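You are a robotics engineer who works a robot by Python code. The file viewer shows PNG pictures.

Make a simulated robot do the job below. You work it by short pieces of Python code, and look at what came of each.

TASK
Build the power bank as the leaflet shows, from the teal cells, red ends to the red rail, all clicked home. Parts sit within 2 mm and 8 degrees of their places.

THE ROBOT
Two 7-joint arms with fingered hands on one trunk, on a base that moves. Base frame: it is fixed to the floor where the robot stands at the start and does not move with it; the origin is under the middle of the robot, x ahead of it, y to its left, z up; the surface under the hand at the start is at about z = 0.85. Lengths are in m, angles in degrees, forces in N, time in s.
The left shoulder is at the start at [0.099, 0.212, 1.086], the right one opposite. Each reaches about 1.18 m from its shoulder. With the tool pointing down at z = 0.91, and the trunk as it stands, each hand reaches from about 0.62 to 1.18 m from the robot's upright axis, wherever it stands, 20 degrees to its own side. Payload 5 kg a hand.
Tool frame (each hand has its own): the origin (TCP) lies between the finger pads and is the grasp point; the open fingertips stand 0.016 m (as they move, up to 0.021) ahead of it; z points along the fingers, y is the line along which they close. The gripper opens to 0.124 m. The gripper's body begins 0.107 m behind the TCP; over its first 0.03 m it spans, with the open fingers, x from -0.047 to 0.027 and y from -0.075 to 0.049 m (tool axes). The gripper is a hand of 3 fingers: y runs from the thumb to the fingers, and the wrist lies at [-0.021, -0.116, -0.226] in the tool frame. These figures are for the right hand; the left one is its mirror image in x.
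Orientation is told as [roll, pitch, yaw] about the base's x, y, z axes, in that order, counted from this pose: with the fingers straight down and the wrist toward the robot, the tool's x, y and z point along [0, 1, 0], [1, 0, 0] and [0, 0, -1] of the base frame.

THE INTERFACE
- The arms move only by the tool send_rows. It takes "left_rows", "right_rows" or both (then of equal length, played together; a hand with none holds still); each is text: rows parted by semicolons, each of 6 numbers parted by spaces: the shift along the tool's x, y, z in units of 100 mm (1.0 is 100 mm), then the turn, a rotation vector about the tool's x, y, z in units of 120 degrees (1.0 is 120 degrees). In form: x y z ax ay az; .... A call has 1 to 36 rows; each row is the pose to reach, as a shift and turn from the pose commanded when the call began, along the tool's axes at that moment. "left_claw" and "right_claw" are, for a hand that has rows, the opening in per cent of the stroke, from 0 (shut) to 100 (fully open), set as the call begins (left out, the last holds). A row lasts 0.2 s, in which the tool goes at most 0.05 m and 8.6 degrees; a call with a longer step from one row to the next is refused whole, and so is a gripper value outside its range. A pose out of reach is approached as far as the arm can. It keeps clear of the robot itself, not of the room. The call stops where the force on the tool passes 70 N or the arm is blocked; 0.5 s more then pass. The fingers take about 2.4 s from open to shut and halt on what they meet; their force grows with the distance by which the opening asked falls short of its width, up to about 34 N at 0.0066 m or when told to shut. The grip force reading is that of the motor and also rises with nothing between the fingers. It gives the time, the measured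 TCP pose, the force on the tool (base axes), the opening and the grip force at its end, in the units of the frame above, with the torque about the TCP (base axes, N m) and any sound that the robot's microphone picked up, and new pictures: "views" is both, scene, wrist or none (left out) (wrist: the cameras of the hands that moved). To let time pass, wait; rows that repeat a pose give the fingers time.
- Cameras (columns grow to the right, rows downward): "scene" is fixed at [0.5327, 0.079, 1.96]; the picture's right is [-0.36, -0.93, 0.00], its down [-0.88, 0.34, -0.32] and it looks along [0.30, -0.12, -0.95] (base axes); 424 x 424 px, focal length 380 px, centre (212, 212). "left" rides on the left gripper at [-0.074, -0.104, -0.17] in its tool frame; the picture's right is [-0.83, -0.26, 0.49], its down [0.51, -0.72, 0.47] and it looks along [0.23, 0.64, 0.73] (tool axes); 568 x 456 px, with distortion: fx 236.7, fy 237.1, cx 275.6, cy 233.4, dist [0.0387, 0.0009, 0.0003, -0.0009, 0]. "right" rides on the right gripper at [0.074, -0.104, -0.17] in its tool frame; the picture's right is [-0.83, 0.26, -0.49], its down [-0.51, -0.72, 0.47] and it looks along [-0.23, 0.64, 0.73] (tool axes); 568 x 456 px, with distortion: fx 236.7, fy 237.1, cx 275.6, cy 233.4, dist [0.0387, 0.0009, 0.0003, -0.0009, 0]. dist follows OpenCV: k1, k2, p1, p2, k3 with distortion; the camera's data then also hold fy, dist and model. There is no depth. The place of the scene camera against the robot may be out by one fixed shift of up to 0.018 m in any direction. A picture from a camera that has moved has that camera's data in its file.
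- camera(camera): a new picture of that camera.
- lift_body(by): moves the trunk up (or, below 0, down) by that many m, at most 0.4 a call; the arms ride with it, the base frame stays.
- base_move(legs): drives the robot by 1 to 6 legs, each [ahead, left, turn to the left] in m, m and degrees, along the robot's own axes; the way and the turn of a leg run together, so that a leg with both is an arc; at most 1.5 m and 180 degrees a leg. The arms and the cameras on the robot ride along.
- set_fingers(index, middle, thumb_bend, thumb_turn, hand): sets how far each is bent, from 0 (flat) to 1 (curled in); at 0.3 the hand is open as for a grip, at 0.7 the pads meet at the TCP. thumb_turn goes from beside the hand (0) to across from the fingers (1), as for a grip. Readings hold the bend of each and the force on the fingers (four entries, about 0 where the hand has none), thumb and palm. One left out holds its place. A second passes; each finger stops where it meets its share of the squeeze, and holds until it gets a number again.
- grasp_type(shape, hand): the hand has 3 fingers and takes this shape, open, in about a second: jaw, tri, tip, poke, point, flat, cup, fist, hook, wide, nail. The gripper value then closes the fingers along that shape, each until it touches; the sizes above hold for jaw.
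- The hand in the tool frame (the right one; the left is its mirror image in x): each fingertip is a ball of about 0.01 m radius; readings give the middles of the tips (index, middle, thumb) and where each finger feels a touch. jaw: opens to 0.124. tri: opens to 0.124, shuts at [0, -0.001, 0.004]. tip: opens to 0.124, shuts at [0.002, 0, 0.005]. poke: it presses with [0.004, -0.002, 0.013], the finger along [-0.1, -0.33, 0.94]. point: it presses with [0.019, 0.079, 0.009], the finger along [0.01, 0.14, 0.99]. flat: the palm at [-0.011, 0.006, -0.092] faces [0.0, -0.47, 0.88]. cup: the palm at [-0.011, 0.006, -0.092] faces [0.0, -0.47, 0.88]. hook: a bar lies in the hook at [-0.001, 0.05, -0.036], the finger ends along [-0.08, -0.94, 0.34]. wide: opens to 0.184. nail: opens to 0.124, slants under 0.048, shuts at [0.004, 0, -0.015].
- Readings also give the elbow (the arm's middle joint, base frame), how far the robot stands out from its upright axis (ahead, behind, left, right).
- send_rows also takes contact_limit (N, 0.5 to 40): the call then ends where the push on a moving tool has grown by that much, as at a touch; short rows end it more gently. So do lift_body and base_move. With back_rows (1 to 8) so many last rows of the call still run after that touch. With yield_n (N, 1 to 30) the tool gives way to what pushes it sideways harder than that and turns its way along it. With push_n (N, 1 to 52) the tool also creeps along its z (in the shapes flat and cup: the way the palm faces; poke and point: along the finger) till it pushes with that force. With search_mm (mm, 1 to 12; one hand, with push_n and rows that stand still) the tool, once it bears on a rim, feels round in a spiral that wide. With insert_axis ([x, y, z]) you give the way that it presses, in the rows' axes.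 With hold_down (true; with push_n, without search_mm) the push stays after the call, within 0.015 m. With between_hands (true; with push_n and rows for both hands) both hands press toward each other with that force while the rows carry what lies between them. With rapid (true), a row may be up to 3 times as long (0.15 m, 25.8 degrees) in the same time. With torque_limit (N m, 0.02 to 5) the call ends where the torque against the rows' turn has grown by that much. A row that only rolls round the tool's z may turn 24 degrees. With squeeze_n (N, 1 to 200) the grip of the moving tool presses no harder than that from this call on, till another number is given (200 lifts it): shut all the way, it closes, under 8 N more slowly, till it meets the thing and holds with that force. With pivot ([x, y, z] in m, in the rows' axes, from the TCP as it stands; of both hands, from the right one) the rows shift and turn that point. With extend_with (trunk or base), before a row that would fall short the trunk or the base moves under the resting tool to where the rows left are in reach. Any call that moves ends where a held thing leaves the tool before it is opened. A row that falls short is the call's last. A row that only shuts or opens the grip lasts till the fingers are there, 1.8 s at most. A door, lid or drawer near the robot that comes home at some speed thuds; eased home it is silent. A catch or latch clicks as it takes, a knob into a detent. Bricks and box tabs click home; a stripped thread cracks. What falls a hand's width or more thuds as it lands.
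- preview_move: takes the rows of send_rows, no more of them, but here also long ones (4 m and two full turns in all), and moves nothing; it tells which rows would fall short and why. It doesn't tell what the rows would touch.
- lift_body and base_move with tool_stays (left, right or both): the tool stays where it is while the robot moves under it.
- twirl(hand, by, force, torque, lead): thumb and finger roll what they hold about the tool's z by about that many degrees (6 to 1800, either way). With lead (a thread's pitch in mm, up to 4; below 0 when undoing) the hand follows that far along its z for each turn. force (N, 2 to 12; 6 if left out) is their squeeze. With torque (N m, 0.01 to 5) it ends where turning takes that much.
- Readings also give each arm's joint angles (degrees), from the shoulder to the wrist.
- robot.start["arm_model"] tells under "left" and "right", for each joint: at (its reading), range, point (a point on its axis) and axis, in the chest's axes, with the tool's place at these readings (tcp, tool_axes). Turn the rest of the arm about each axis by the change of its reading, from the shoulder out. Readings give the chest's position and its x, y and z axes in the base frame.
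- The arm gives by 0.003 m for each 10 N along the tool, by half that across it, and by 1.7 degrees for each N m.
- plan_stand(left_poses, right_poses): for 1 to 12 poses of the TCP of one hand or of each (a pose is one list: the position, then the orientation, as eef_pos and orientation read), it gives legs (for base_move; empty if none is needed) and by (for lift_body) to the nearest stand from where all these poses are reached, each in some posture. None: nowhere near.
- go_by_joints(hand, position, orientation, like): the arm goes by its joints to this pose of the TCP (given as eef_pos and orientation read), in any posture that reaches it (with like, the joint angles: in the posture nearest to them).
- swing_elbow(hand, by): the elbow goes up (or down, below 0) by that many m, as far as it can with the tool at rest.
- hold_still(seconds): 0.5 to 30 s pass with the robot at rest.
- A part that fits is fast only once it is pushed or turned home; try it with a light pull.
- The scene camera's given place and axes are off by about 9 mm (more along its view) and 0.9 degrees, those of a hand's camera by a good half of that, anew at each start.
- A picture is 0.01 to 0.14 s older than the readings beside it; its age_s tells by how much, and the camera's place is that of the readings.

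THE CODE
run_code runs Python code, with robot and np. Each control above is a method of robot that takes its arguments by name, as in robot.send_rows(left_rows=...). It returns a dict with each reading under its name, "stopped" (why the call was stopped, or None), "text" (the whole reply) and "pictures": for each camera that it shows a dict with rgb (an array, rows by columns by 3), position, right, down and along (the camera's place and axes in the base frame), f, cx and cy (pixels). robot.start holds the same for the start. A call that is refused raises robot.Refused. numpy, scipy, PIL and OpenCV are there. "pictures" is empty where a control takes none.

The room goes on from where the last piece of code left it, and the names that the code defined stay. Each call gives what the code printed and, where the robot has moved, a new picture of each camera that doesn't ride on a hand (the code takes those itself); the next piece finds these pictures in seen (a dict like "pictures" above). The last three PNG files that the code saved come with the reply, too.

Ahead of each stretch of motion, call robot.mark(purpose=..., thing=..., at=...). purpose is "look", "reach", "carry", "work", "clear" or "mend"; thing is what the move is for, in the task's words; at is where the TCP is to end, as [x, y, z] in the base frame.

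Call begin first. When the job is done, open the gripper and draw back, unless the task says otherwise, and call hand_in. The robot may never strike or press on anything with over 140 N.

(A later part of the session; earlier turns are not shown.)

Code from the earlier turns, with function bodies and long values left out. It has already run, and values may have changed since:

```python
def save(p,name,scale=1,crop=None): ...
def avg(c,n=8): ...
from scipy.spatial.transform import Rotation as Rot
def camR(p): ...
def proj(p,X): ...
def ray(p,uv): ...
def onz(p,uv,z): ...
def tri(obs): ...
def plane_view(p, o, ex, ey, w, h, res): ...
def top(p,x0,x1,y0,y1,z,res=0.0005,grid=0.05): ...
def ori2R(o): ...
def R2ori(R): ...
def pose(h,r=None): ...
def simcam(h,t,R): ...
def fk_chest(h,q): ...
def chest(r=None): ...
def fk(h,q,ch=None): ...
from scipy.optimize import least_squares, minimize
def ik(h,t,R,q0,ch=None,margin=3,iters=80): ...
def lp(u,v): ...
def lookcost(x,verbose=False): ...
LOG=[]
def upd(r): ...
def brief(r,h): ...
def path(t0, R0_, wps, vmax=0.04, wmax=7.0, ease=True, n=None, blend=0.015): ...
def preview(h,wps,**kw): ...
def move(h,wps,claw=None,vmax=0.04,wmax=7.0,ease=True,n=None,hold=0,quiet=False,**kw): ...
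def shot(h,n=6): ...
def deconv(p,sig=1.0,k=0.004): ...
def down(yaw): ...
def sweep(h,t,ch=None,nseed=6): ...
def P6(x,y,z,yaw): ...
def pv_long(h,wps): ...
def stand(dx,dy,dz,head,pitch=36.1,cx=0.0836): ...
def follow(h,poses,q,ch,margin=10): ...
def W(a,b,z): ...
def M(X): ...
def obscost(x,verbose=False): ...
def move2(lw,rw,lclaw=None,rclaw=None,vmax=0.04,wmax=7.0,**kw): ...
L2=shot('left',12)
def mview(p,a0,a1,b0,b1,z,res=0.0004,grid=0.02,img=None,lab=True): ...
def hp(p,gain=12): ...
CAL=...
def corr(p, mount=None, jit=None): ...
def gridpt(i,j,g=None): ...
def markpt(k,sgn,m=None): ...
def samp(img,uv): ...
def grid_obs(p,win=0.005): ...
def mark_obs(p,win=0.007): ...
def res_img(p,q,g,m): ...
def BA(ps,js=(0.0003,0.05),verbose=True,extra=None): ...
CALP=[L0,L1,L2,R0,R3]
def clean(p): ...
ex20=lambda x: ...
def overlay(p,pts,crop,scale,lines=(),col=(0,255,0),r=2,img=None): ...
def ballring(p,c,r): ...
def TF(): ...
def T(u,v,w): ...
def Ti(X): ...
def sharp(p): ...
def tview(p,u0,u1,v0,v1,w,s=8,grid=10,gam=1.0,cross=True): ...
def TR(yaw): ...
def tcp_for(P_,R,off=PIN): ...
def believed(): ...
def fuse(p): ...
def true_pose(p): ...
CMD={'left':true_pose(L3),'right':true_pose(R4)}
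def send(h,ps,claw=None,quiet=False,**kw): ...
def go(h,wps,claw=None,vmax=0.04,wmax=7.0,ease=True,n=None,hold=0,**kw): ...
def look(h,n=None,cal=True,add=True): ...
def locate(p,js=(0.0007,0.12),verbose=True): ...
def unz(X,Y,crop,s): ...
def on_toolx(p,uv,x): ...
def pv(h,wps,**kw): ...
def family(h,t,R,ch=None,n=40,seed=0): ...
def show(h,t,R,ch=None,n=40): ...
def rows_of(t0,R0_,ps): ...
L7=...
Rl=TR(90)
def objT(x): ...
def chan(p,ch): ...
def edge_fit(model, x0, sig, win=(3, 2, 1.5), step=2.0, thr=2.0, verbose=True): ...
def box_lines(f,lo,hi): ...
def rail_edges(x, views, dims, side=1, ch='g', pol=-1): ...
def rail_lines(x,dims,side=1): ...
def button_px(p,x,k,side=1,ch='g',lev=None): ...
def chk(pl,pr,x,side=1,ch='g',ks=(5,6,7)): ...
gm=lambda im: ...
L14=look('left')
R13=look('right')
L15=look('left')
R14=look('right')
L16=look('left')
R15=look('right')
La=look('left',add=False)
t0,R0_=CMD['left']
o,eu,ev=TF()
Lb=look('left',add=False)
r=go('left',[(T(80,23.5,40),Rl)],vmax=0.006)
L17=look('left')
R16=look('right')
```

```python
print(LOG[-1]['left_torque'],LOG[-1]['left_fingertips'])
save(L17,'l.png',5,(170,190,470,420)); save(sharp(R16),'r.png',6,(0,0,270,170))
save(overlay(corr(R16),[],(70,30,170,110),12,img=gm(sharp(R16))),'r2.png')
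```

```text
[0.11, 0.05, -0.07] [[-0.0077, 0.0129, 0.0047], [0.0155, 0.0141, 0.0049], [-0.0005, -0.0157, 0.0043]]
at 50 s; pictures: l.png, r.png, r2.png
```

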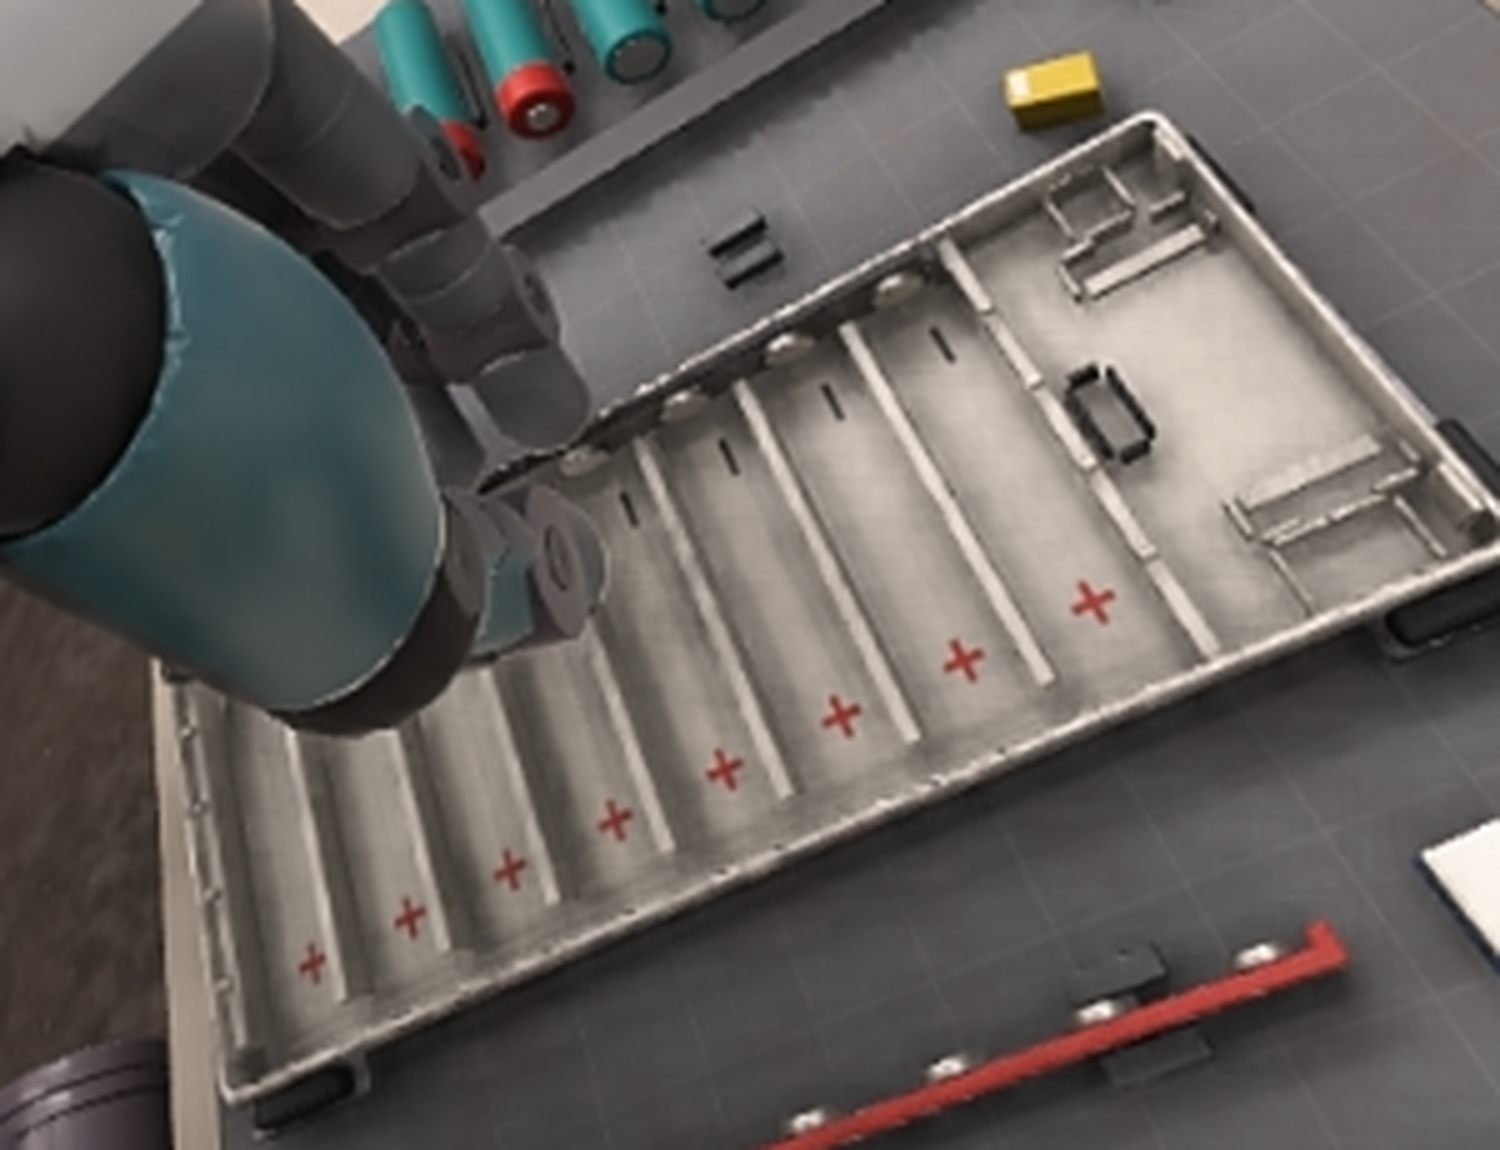

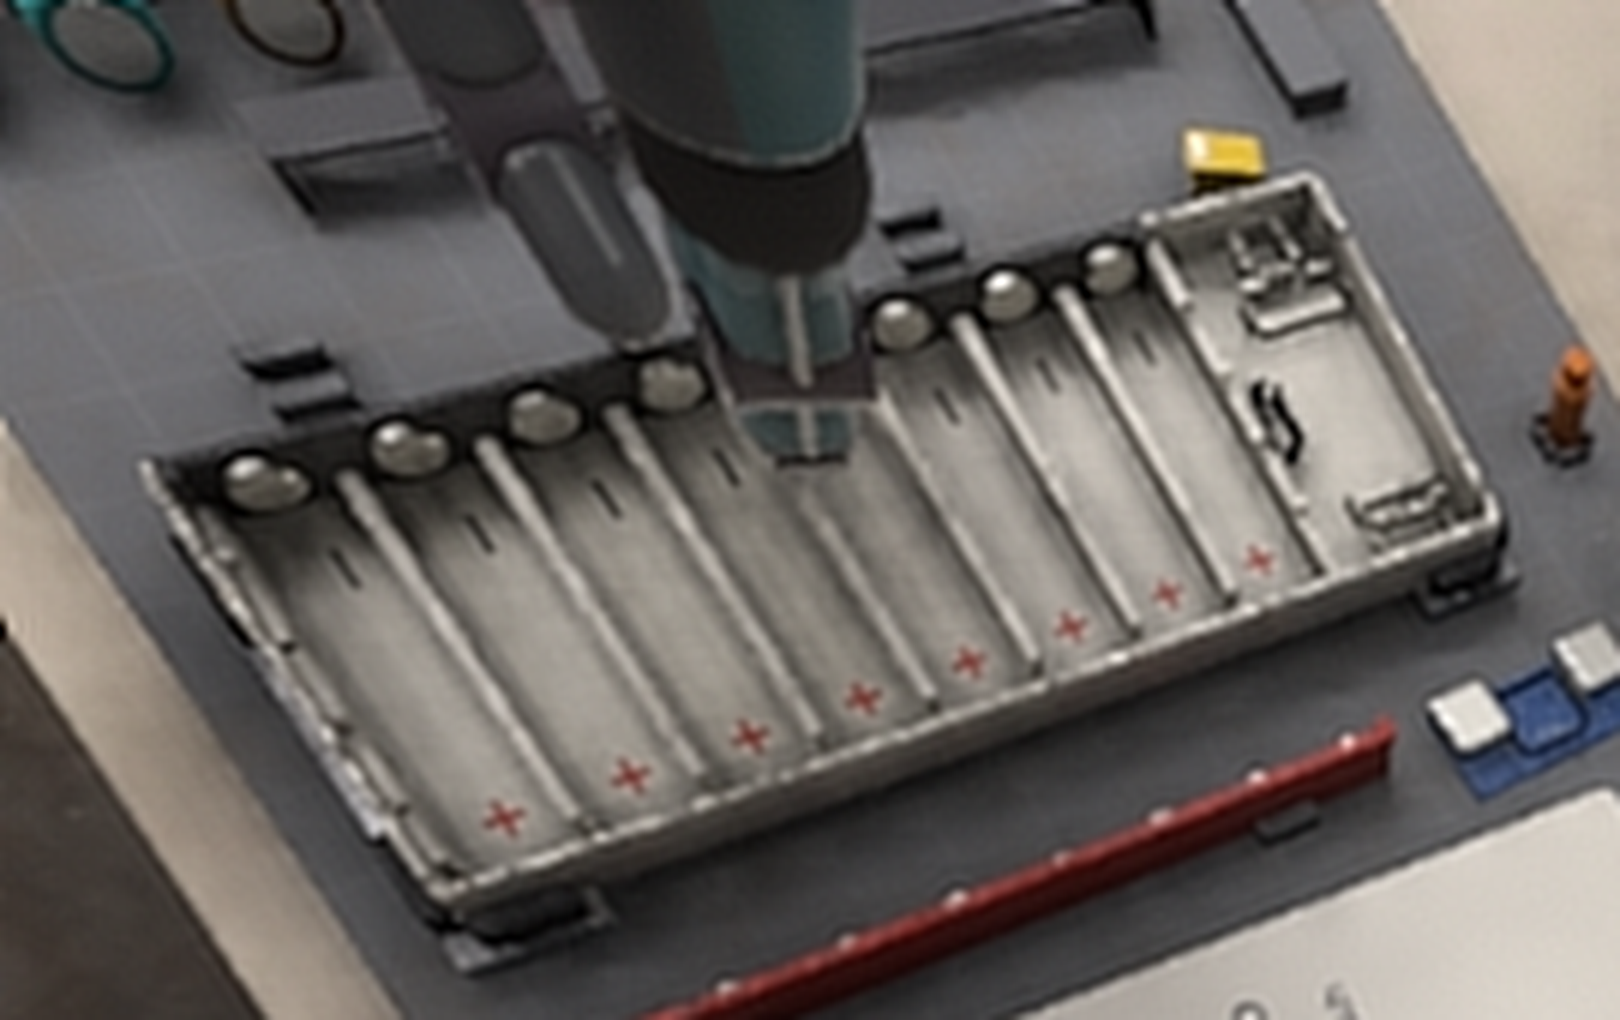

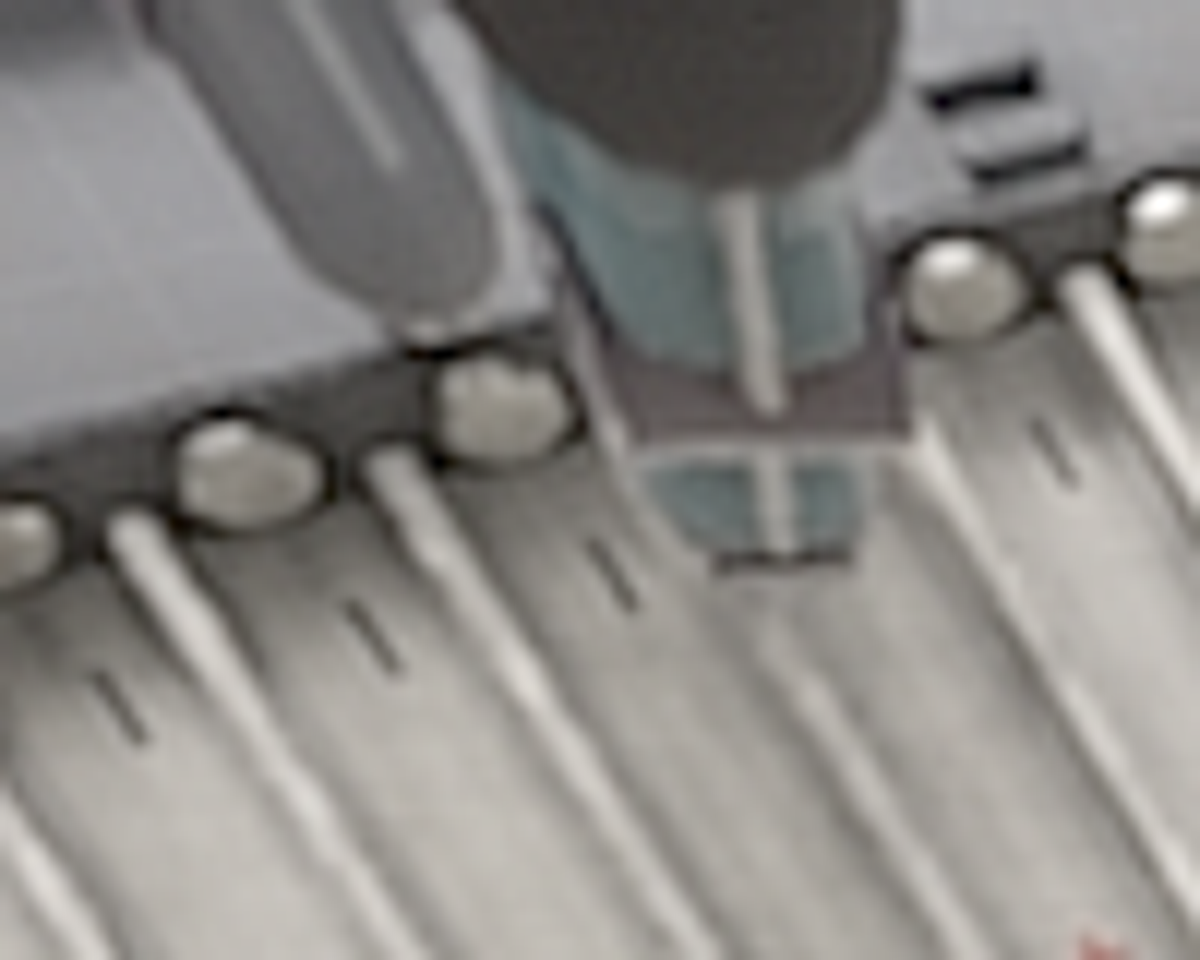

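```python
for p in (L17,R16): CALP.remove(p) if False else None
CALP=[p for p in CALP if p['id'] not in (37,38)]
CMD['left']=(T(80,23.5,40),Rl)
robot.mark(purpose='mend',thing='the tray',at=[float(v) for v in T(80,29,38)])
r=go('left',[(T(80,24.3,34),Rl,0.002),(T(80,25.5,32.3),Rl,0.001),(T(80,29,32.6),Rl,0.0012)],ease=False)
La=look('left',add=False)
r=go('left',[(T(80,30,44),Rl)],vmax=0.005)
L17=look('left'); R16=look('right')
print([np.round(Ti(onz(corr(L17),button_px(L17,[75.6,35.4,7.2,0,0,0],k),T(0,0,10)[2]))[:2],2) for k in (5,6,7)])
print([np.round(Ti(onz(corr(R16),button_px(R16,[75.6,35.4,7.2,0,0,0],k),T(0,0,10)[2]))[:2],2) for k in (0,1,2,5,6,7)])
for p in (L14,L17,R13,R16): print([np.round(Ti(onz(corr(p),m[2:],T(0,0,0)[2]))[:2]-[m[0]*22.21,-24.3],2).tolist() for m in p['m']])
save(np.hstack([tview(p,125,175,22,46,w,s=16,gam=0.7,grid=5) for p,w in ((L14,14.8),(L17,14.8),(L14,0),(L17,0))]),'l.png'); save(sharp(R16),'r.png',6,(0,0,270,170))
```

```text
t 52.4 stop: None | left T [80.2 27.1 32.3] z 0.8999 [0.1, -0.1, 79.7] F [-0.5, -0.4, 0.1] open 0.0077 g 0.1 [0.1, 0.1, 0.0, 0.0, 0.1, 0.0]
pic 39 left 36 8 med 0.10 jit [ 0.73 -0.49  0.12] [ 0.01 -0.01  0.06] sd [0.08 0.06 0.12] | T [80.94 27.24 32.07] [ 0.04 -0.11 79.8 ] | true-cmd [ 0.94 -1.76 -0.53] [0.12 0.02 0.17]
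t 53.5 stop: None | left T [78.5 28.8 43. ] z 0.9106 [0.0, 0.0, 79.7] F [-0.8, 0.3, 0.2] open 0.0082 g 0.1 [0.1, 0.1, 0.0, 0.1, 0.1, 0.0]
pic 40 left 39 8 med 0.10 jit [ 1.54 -0.68  0.39] [ 0.03 -0.03  0.06] sd [0.08 0.08 0.12] | T [80.46 28.63 42.83] [-0.02 -0.09 79.85] | true-cmd [ 0.46 -1.37 -1.17] [ 0.08 -0.03  0.21]
pic 41 right 56 8 med 0.12 jit [ 0.31 -0.25  0.29] [-0.01  0.04 -0.  ] sd [0.15 0.1  0.24] | T [  80.85 -276.34   89.88] [ 6.63 24.85 22.29] | true-cmd [ 0.28 -0.19  0.51] [-0.02  0.11  0.03]
[array([110.63,  32.67]), array([132.77,  32.63]), array([154.74,  32.72])]
[array([-0.57, 33.61]), array([21.48, 33.48]), array([43.63, 33.26]), array([110.22,  33.37]), array([132.5 ,  33.42]), array([154.55,  33.37])]
[[0.16, 0.1], [-0.05, -0.02], [-0.12, -0.05], [0.03, 0.15], [0.06, 0.02], [0.04, 0.07], [0.06, 0.15], [0.05, 0.05]]
[[-0.05, -0.16], [-0.03, -0.25], [-0.19, -0.32], [-0.15, -0.32], [-0.05, -0.27], [-0.19, -0.21], [-0.07, -0.18], [-0.02, -0.21]]
[[0.09, -0.08], [-0.01, -0.1], [-0.08, 0.09], [0.03, -0.02], [0.13, 0.02], [-0.0, 0.05]]
[[-0.04, -0.09], [-0.03, -0.17], [-0.1, -0.14], [-0.16, -0.12], [-0.12, -0.1], [-0.12, -0.23], [-0.16, -0.2], [-0.14, -0.22]]
at 53 s; pictures: scene, l.png, r.png
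```

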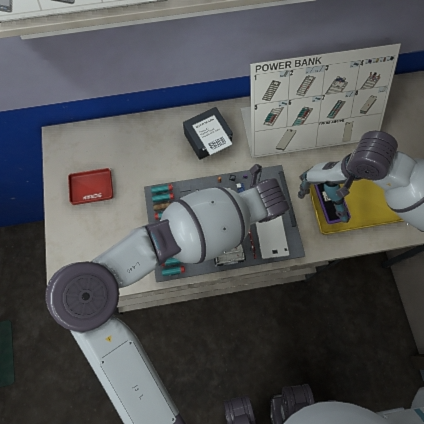

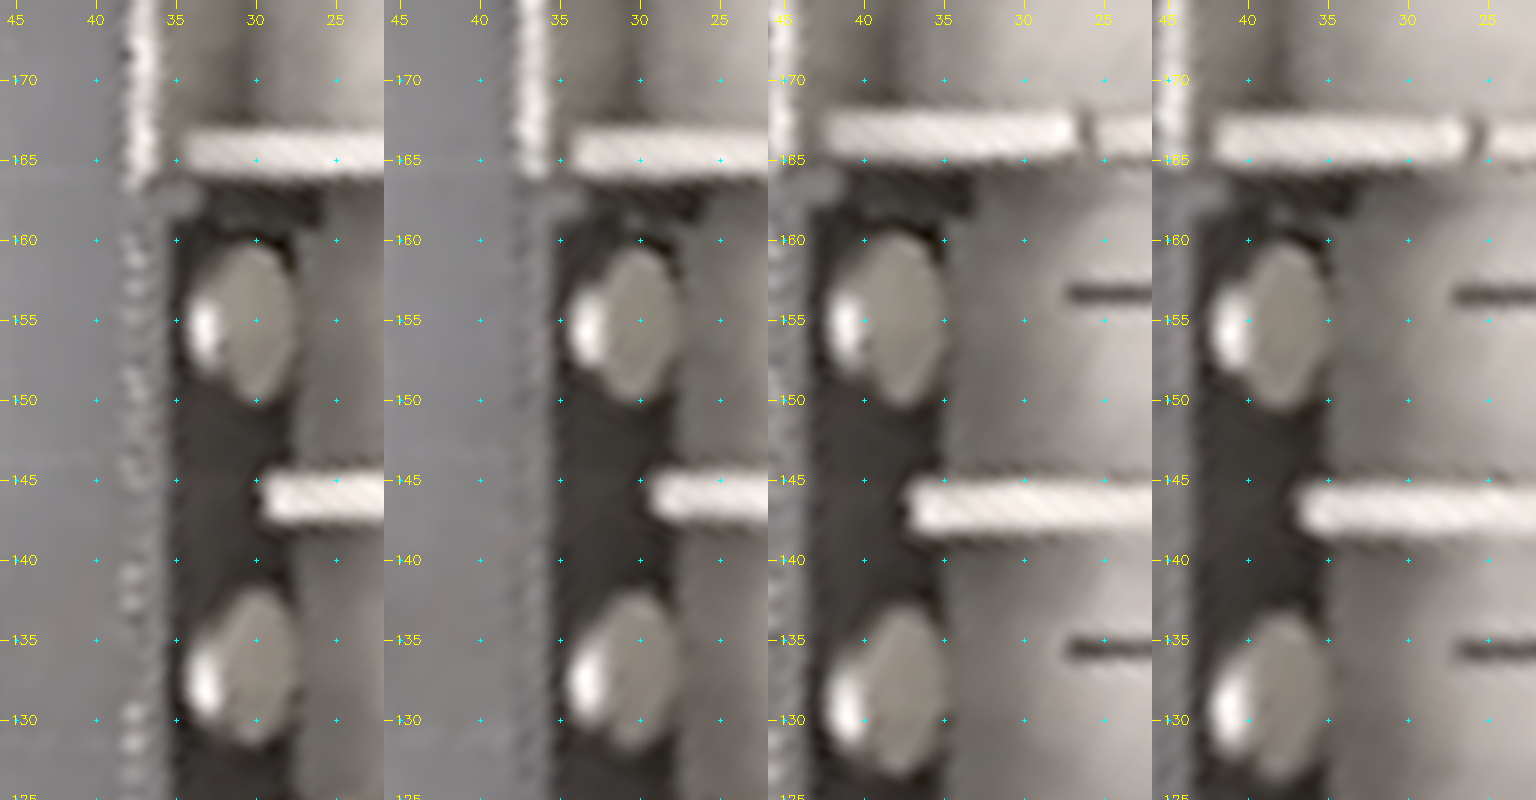

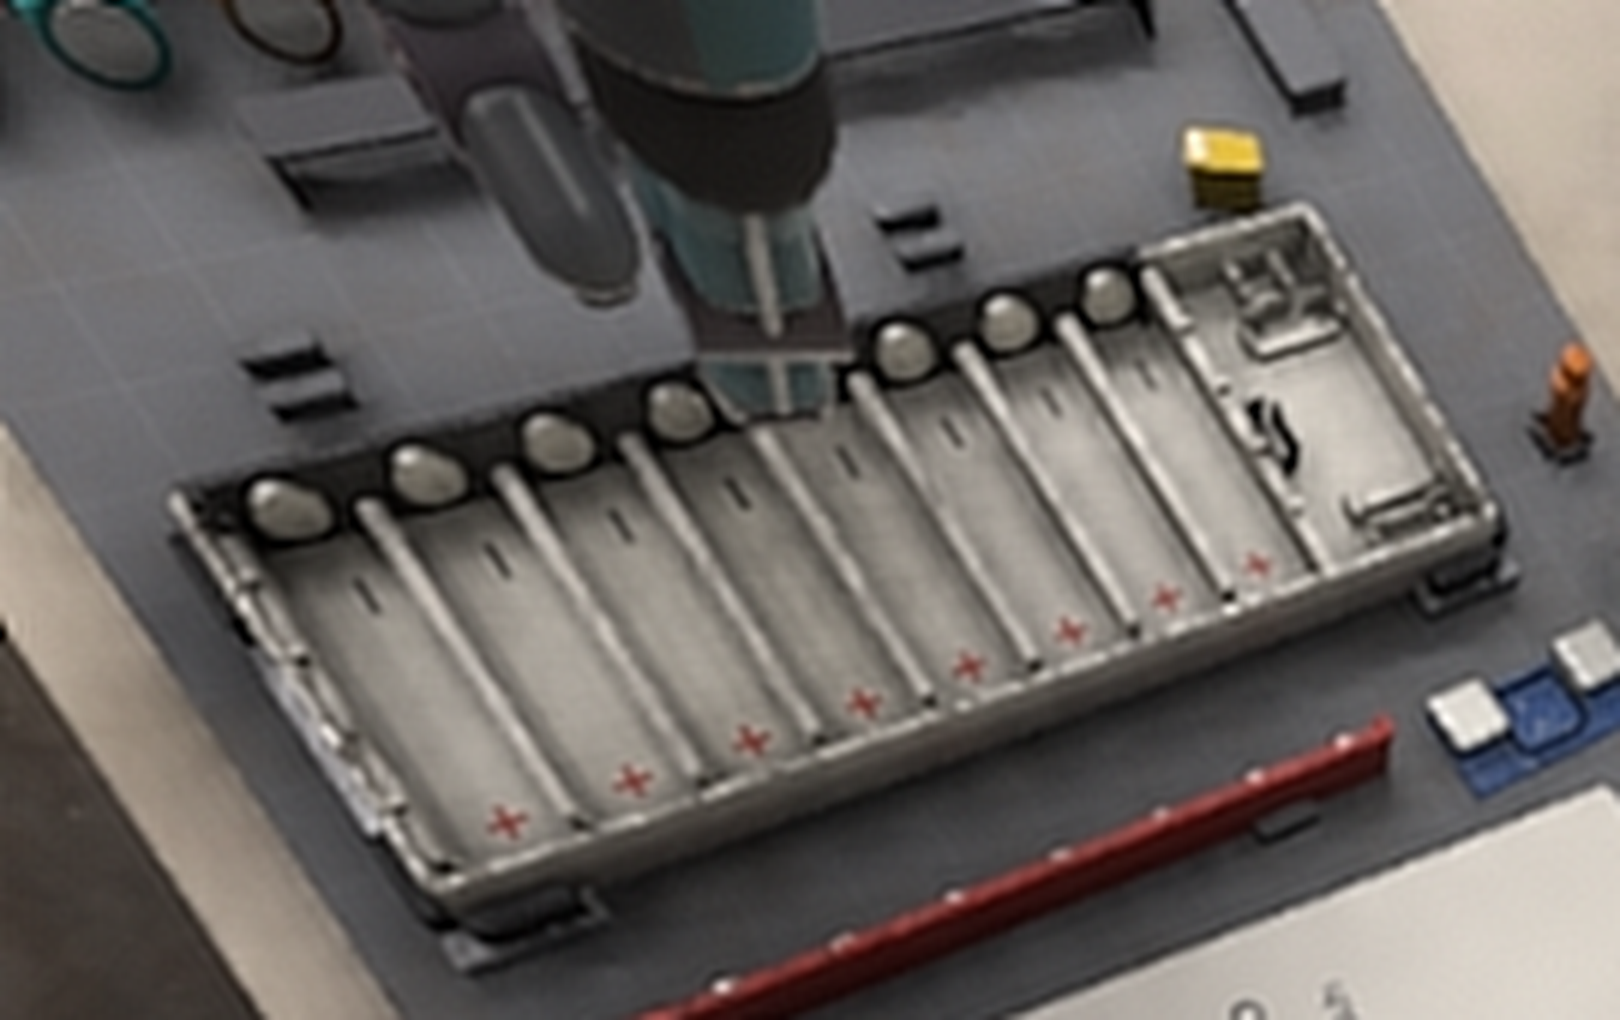

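```python
def update_tray(ps,js=(0.0007,0.12)):
    sc=np.r_[[js[0]]*3,[np.radians(js[1])]*3]; m0=CAL['marks'].copy()
    def mk(x): m=m0.copy(); m[0]+=x[0]; m[1]+=x[1]; m[5]+=x[2]; return m
    def fun(x):
        out=[x[:3]/[0.002,0.002,0.01]]
        for n,p in enumerate(ps):
            j=x[3+6*n:9+6*n]; r=res_img(p,corr(p,None,j),CAL['grid'],mk(x)); out+=[j/sc,np.sign(r)*np.sqrt(8*np.log1p(r*r/8))]
        return np.concatenate(out)
    o=least_squares(fun,np.r_[0,0,0,np.concatenate([p['jit'] for p in ps])],x_scale=1e-3)
    print('tray change',o.x[:3]*1000); CAL['marks']=mk(o.x)
    for n,p in enumerate(ps): p['jit']=o.x[3+6*n:9+6*n]
update_tray([L17,R16])
save(np.vstack([np.hstack([tview(p,-25,25,-100,-60,7,s=11) for p in (L2,L17,R16)]),np.hstack([tview(p,125,165,-100,-60,7,s=11) for p in (L2,L17,R16)])]),'l.png')
save(np.hstack([tview(p,50,110,-110,-60,1.6,s=10) for p in (L2,L17,R16)]),'l2.png')
print(Ti(corr(L17)['position']),Ti(corr(R16)['position']))
```

```text
tray change [-0.205  -0.3441  0.621 ]
[155.5931 -72.5572 216.2213] [  35.9906 -233.7143  295.4597]
at 53 s; pictures: l.png, l2.png
```

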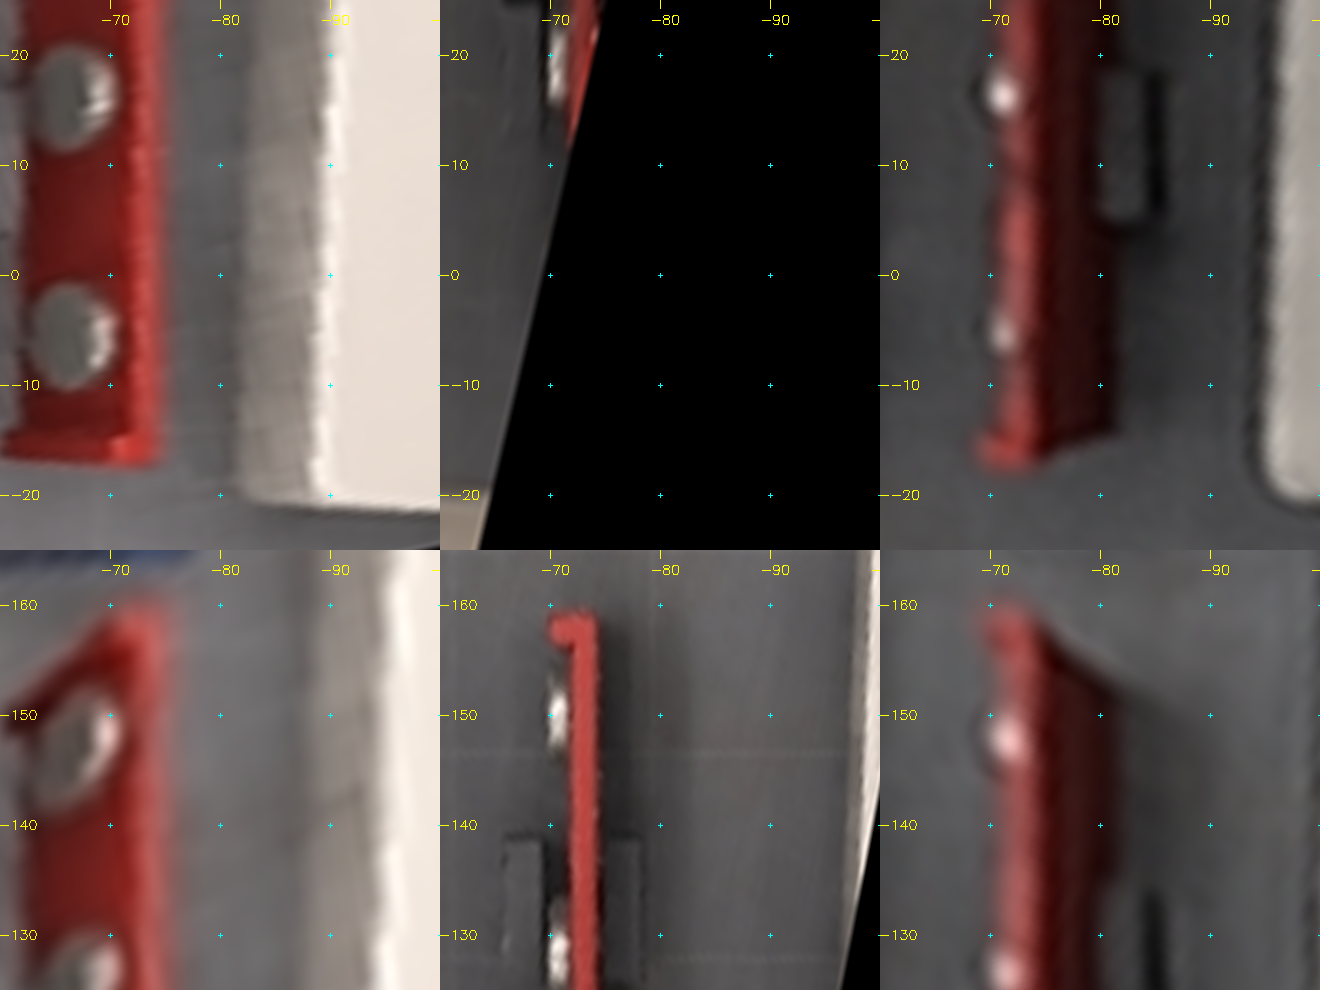

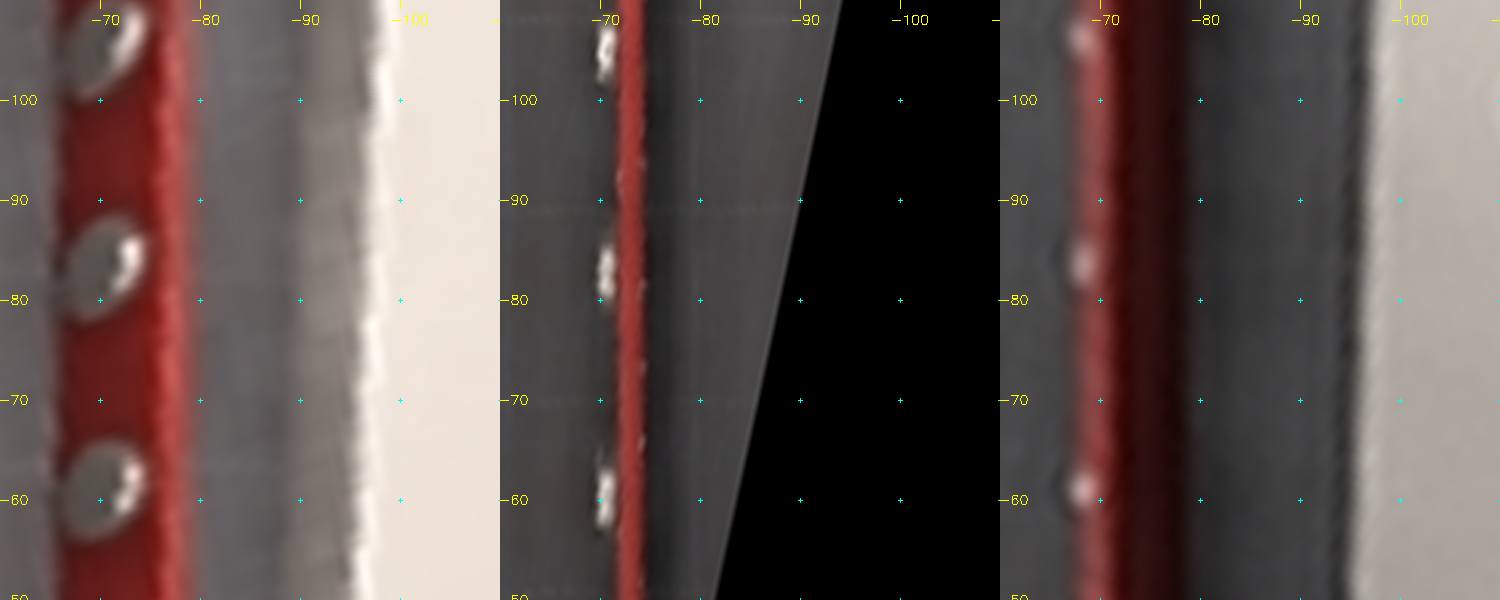

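```python
FOFF=np.array([0.7,1.1,1.5])
def TRr(yaw,rx=0,ry=0):
    o,eu,ev=TF(); return Rot.from_rotvec(np.radians(rx)*eu).as_matrix()@Rot.from_rotvec(np.radians(ry)*ev).as_matrix()@TR(yaw)
CMD['left']=true_pose(L17)
Rl=TRr(-90,0,-5)
wps=[(T(78,0,50),TR(30)),(T(73,-60,45),TRr(-70,0,-4)),(T(71,-72.75,28),Rl)]
if pv('left',wps+[(T(71,-72.75,12),Rl),(T(75,-36,26),Rl)],wmax=8):
    robot.mark(purpose='reach',thing='the red rail',at=[float(v) for v in T(71,-72.75,12.2)])
    r=go('left',wps,wmax=8,claw=4)
    print(r['left_joint angles'],r['left_fingertips'])
    L18=look('left'); R17=look('right')
    save(L18,'l.png',2.5); save(sharp(R17),'r.png',5,(0,0,290,200))
```

```text
25 every row is in reach
t 58.7 stop: None | left T [ 69.7 -72.6  28.2] z 0.8958 [5.2, -0.4, -100.9] F [0.2, 1.5, 0.0] open 0.0044 g 0.1 [0.1, 0.0, 0.1, 0.0, 0.0, 0.0]
[139.4, 41.2, -101.9, 108.6, 113.0, -48.5, -32.6] [[-0.0083, 0.0111, 0.0048], [0.015, 0.0119, 0.0054], [0.0002, -0.0129, 0.0042]]
pic 42 left 19 8 med 0.07 jit [ 0.06 -0.24  0.66] [ 0.03 -0.01  0.12] sd [0.08 0.07 0.16] | T [ 70.11 -72.37  28.58] [   5.21   -0.38 -100.77] | true-cmd [-0.89  0.38  0.58] [-0.41 -0.13 -0.45]
pic 43 right 54 4 med 0.08 jit [-0.03 -0.32 -0.03] [-0.01 -0.09 -0.01] sd [0.15 0.11 0.25] | T [  80.41 -276.17   89.68] [ 6.57 24.73 22.26] | true-cmd [-0.19 -0.37  0.31] [-0.02 -0.03  0.03]
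at 59 s; pictures: scene, l.png, r.png
```

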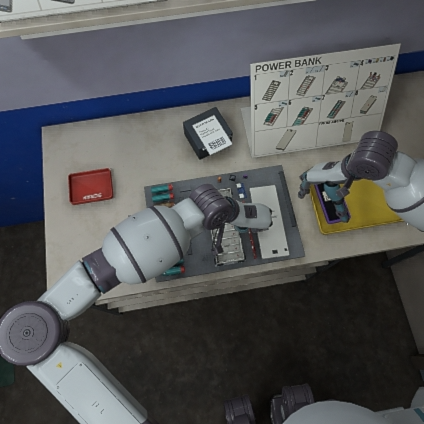

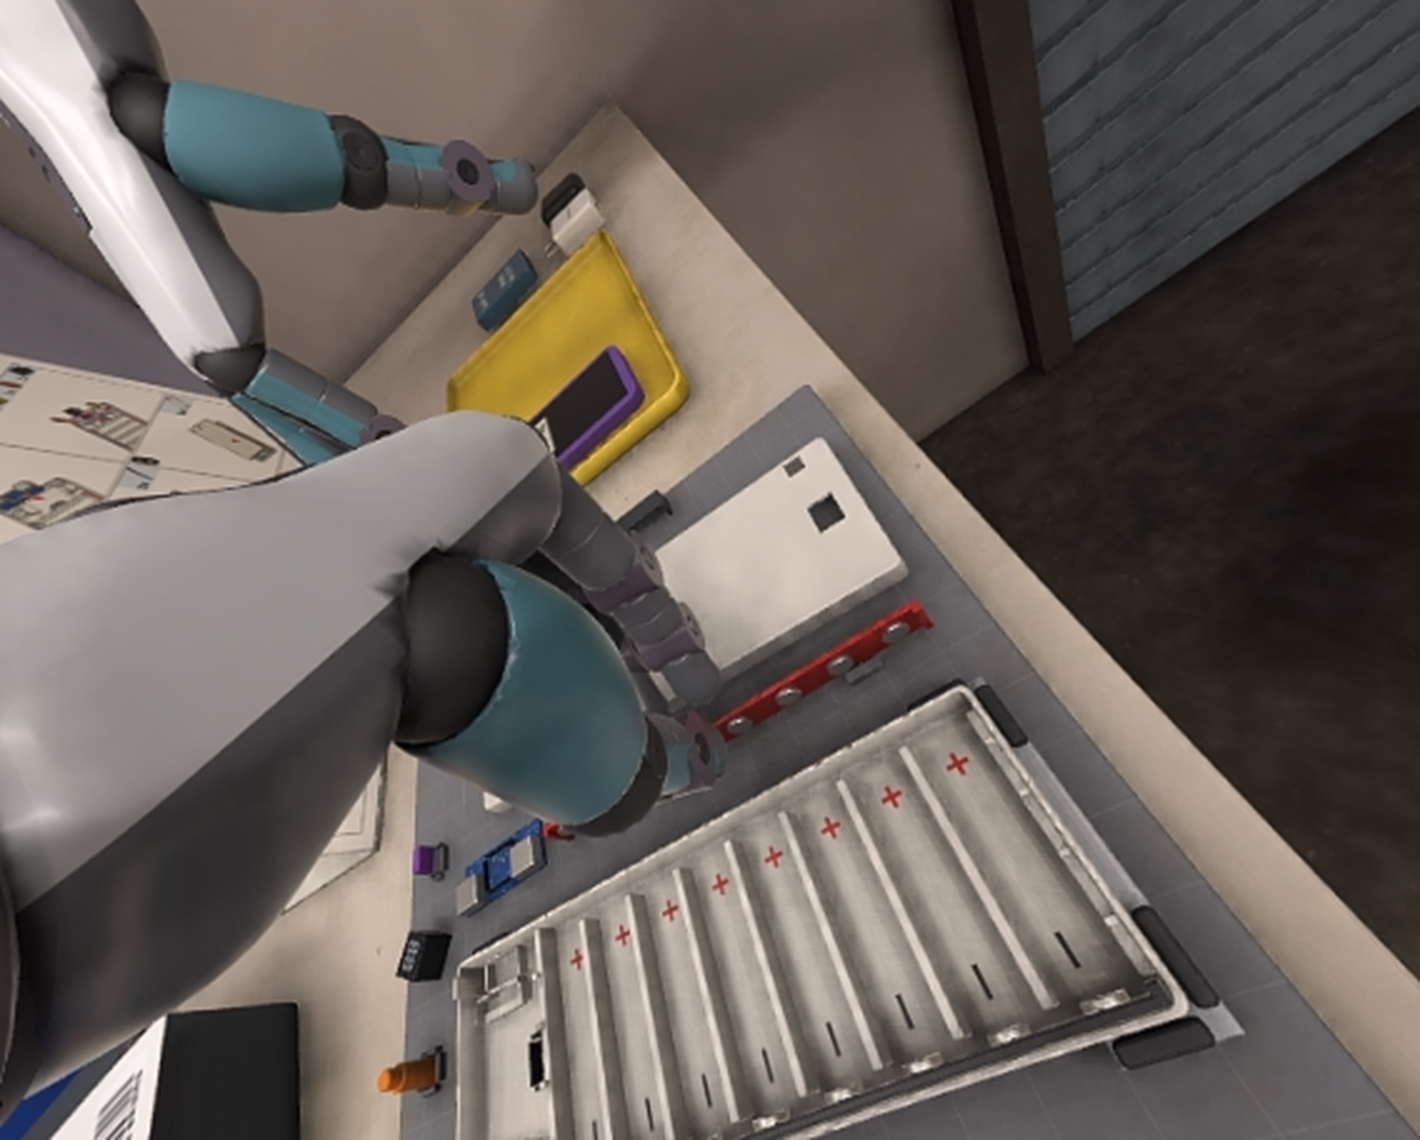

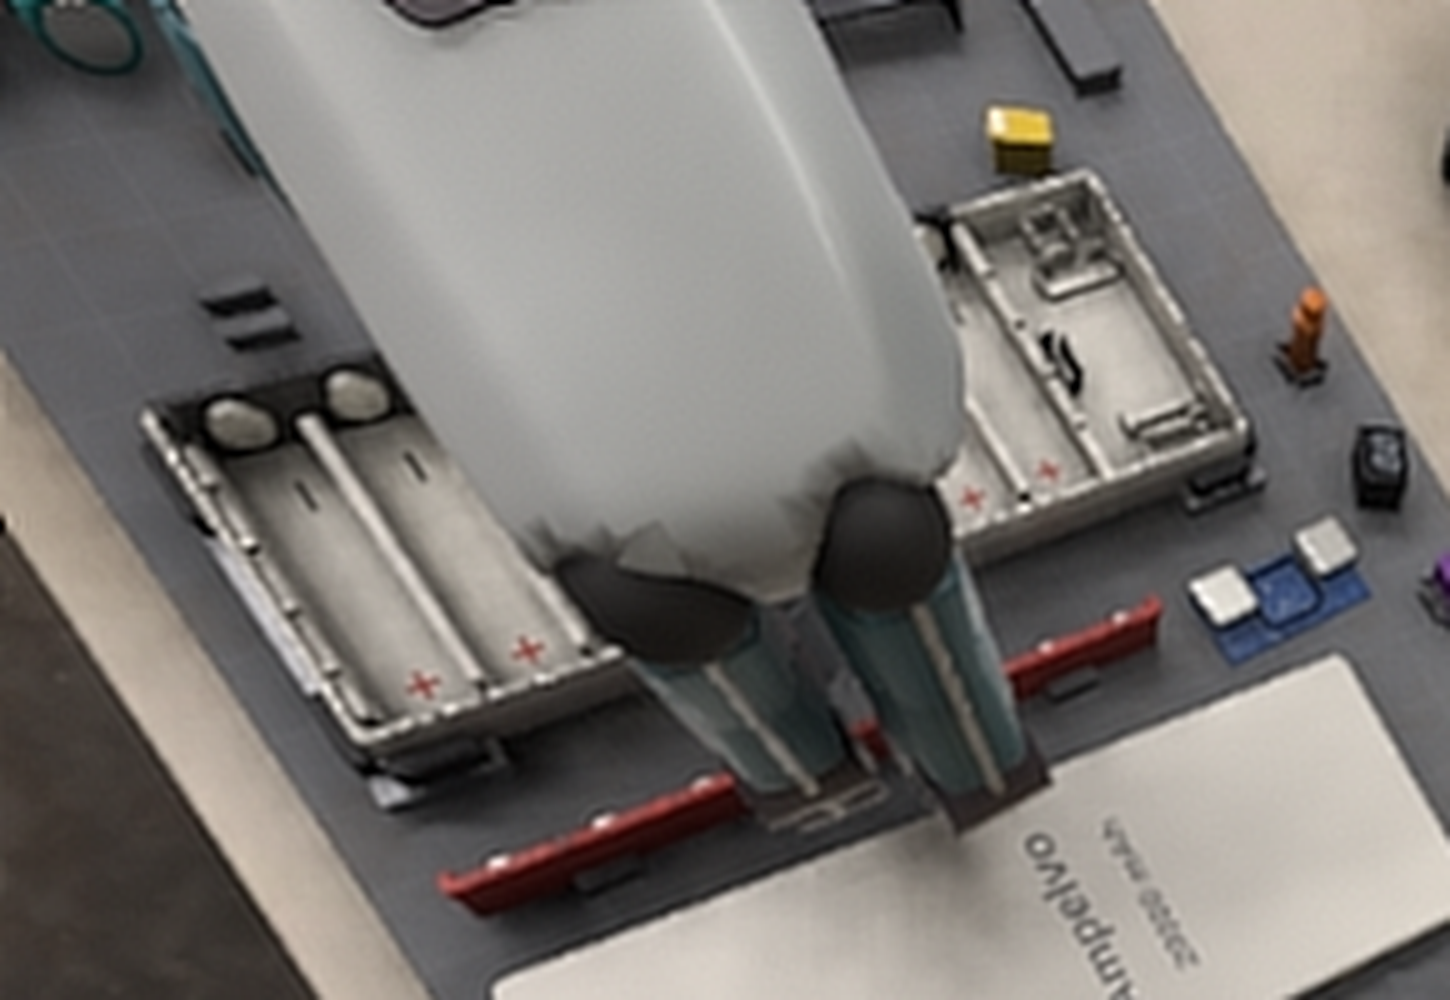

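```python
def sync(p,gain=0.7):
    h=p['hand']; t,R=true_pose(p); t0,R0_=CMD[h]
    CMD[h]=(t0+gain*(t-t0),Rot.from_rotvec(gain*Rot.from_matrix(R@R0_.T).as_rotvec()).as_matrix()@R0_)
sync(L18)
r=go('left',[(T(71,-72.6,22),Rl,0.003),(T(71,-72.6,12.2),Rl,0.002)],contact_limit=3)
L19=look('left'); R18=look('right')
save(L19,'l.png',6,(200,200,400,350)); save(sharp(R18),'r.png',6,(70,100,290,200))
```

```text
t 60.7 stop: None | left T [ 70.3 -72.8  12.1] z 0.8797 [5.2, 0.1, -100.3] F [-0.6, -0.4, 0.1] open 0.0044 g 0.0 [0.1, 0.0, 0.0, 0.1, 0.0, 0.0]
pic 44 left 16 8 med 0.08 jit [0.76 0.06 0.69] [-0.06  0.03  0.02] sd [0.08 0.07 0.15] | T [ 70.68 -72.17  12.8 ] [   5.22    0.03 -100.27] | true-cmd [-0.32  0.43  0.6 ] [-0.01 -0.22  0.05]
pic 45 right 54 3 med 0.09 jit [ 0.11 -0.35  0.01] [-0.   -0.04  0.  ] sd [0.15 0.1  0.25] | T [  80.7  -276.07   89.61] [ 6.61 24.78 22.28] | true-cmd [ 0.1  -0.28  0.24] [-0.01  0.03  0.04]
at 61 s; pictures: scene, l.png, r.png
```

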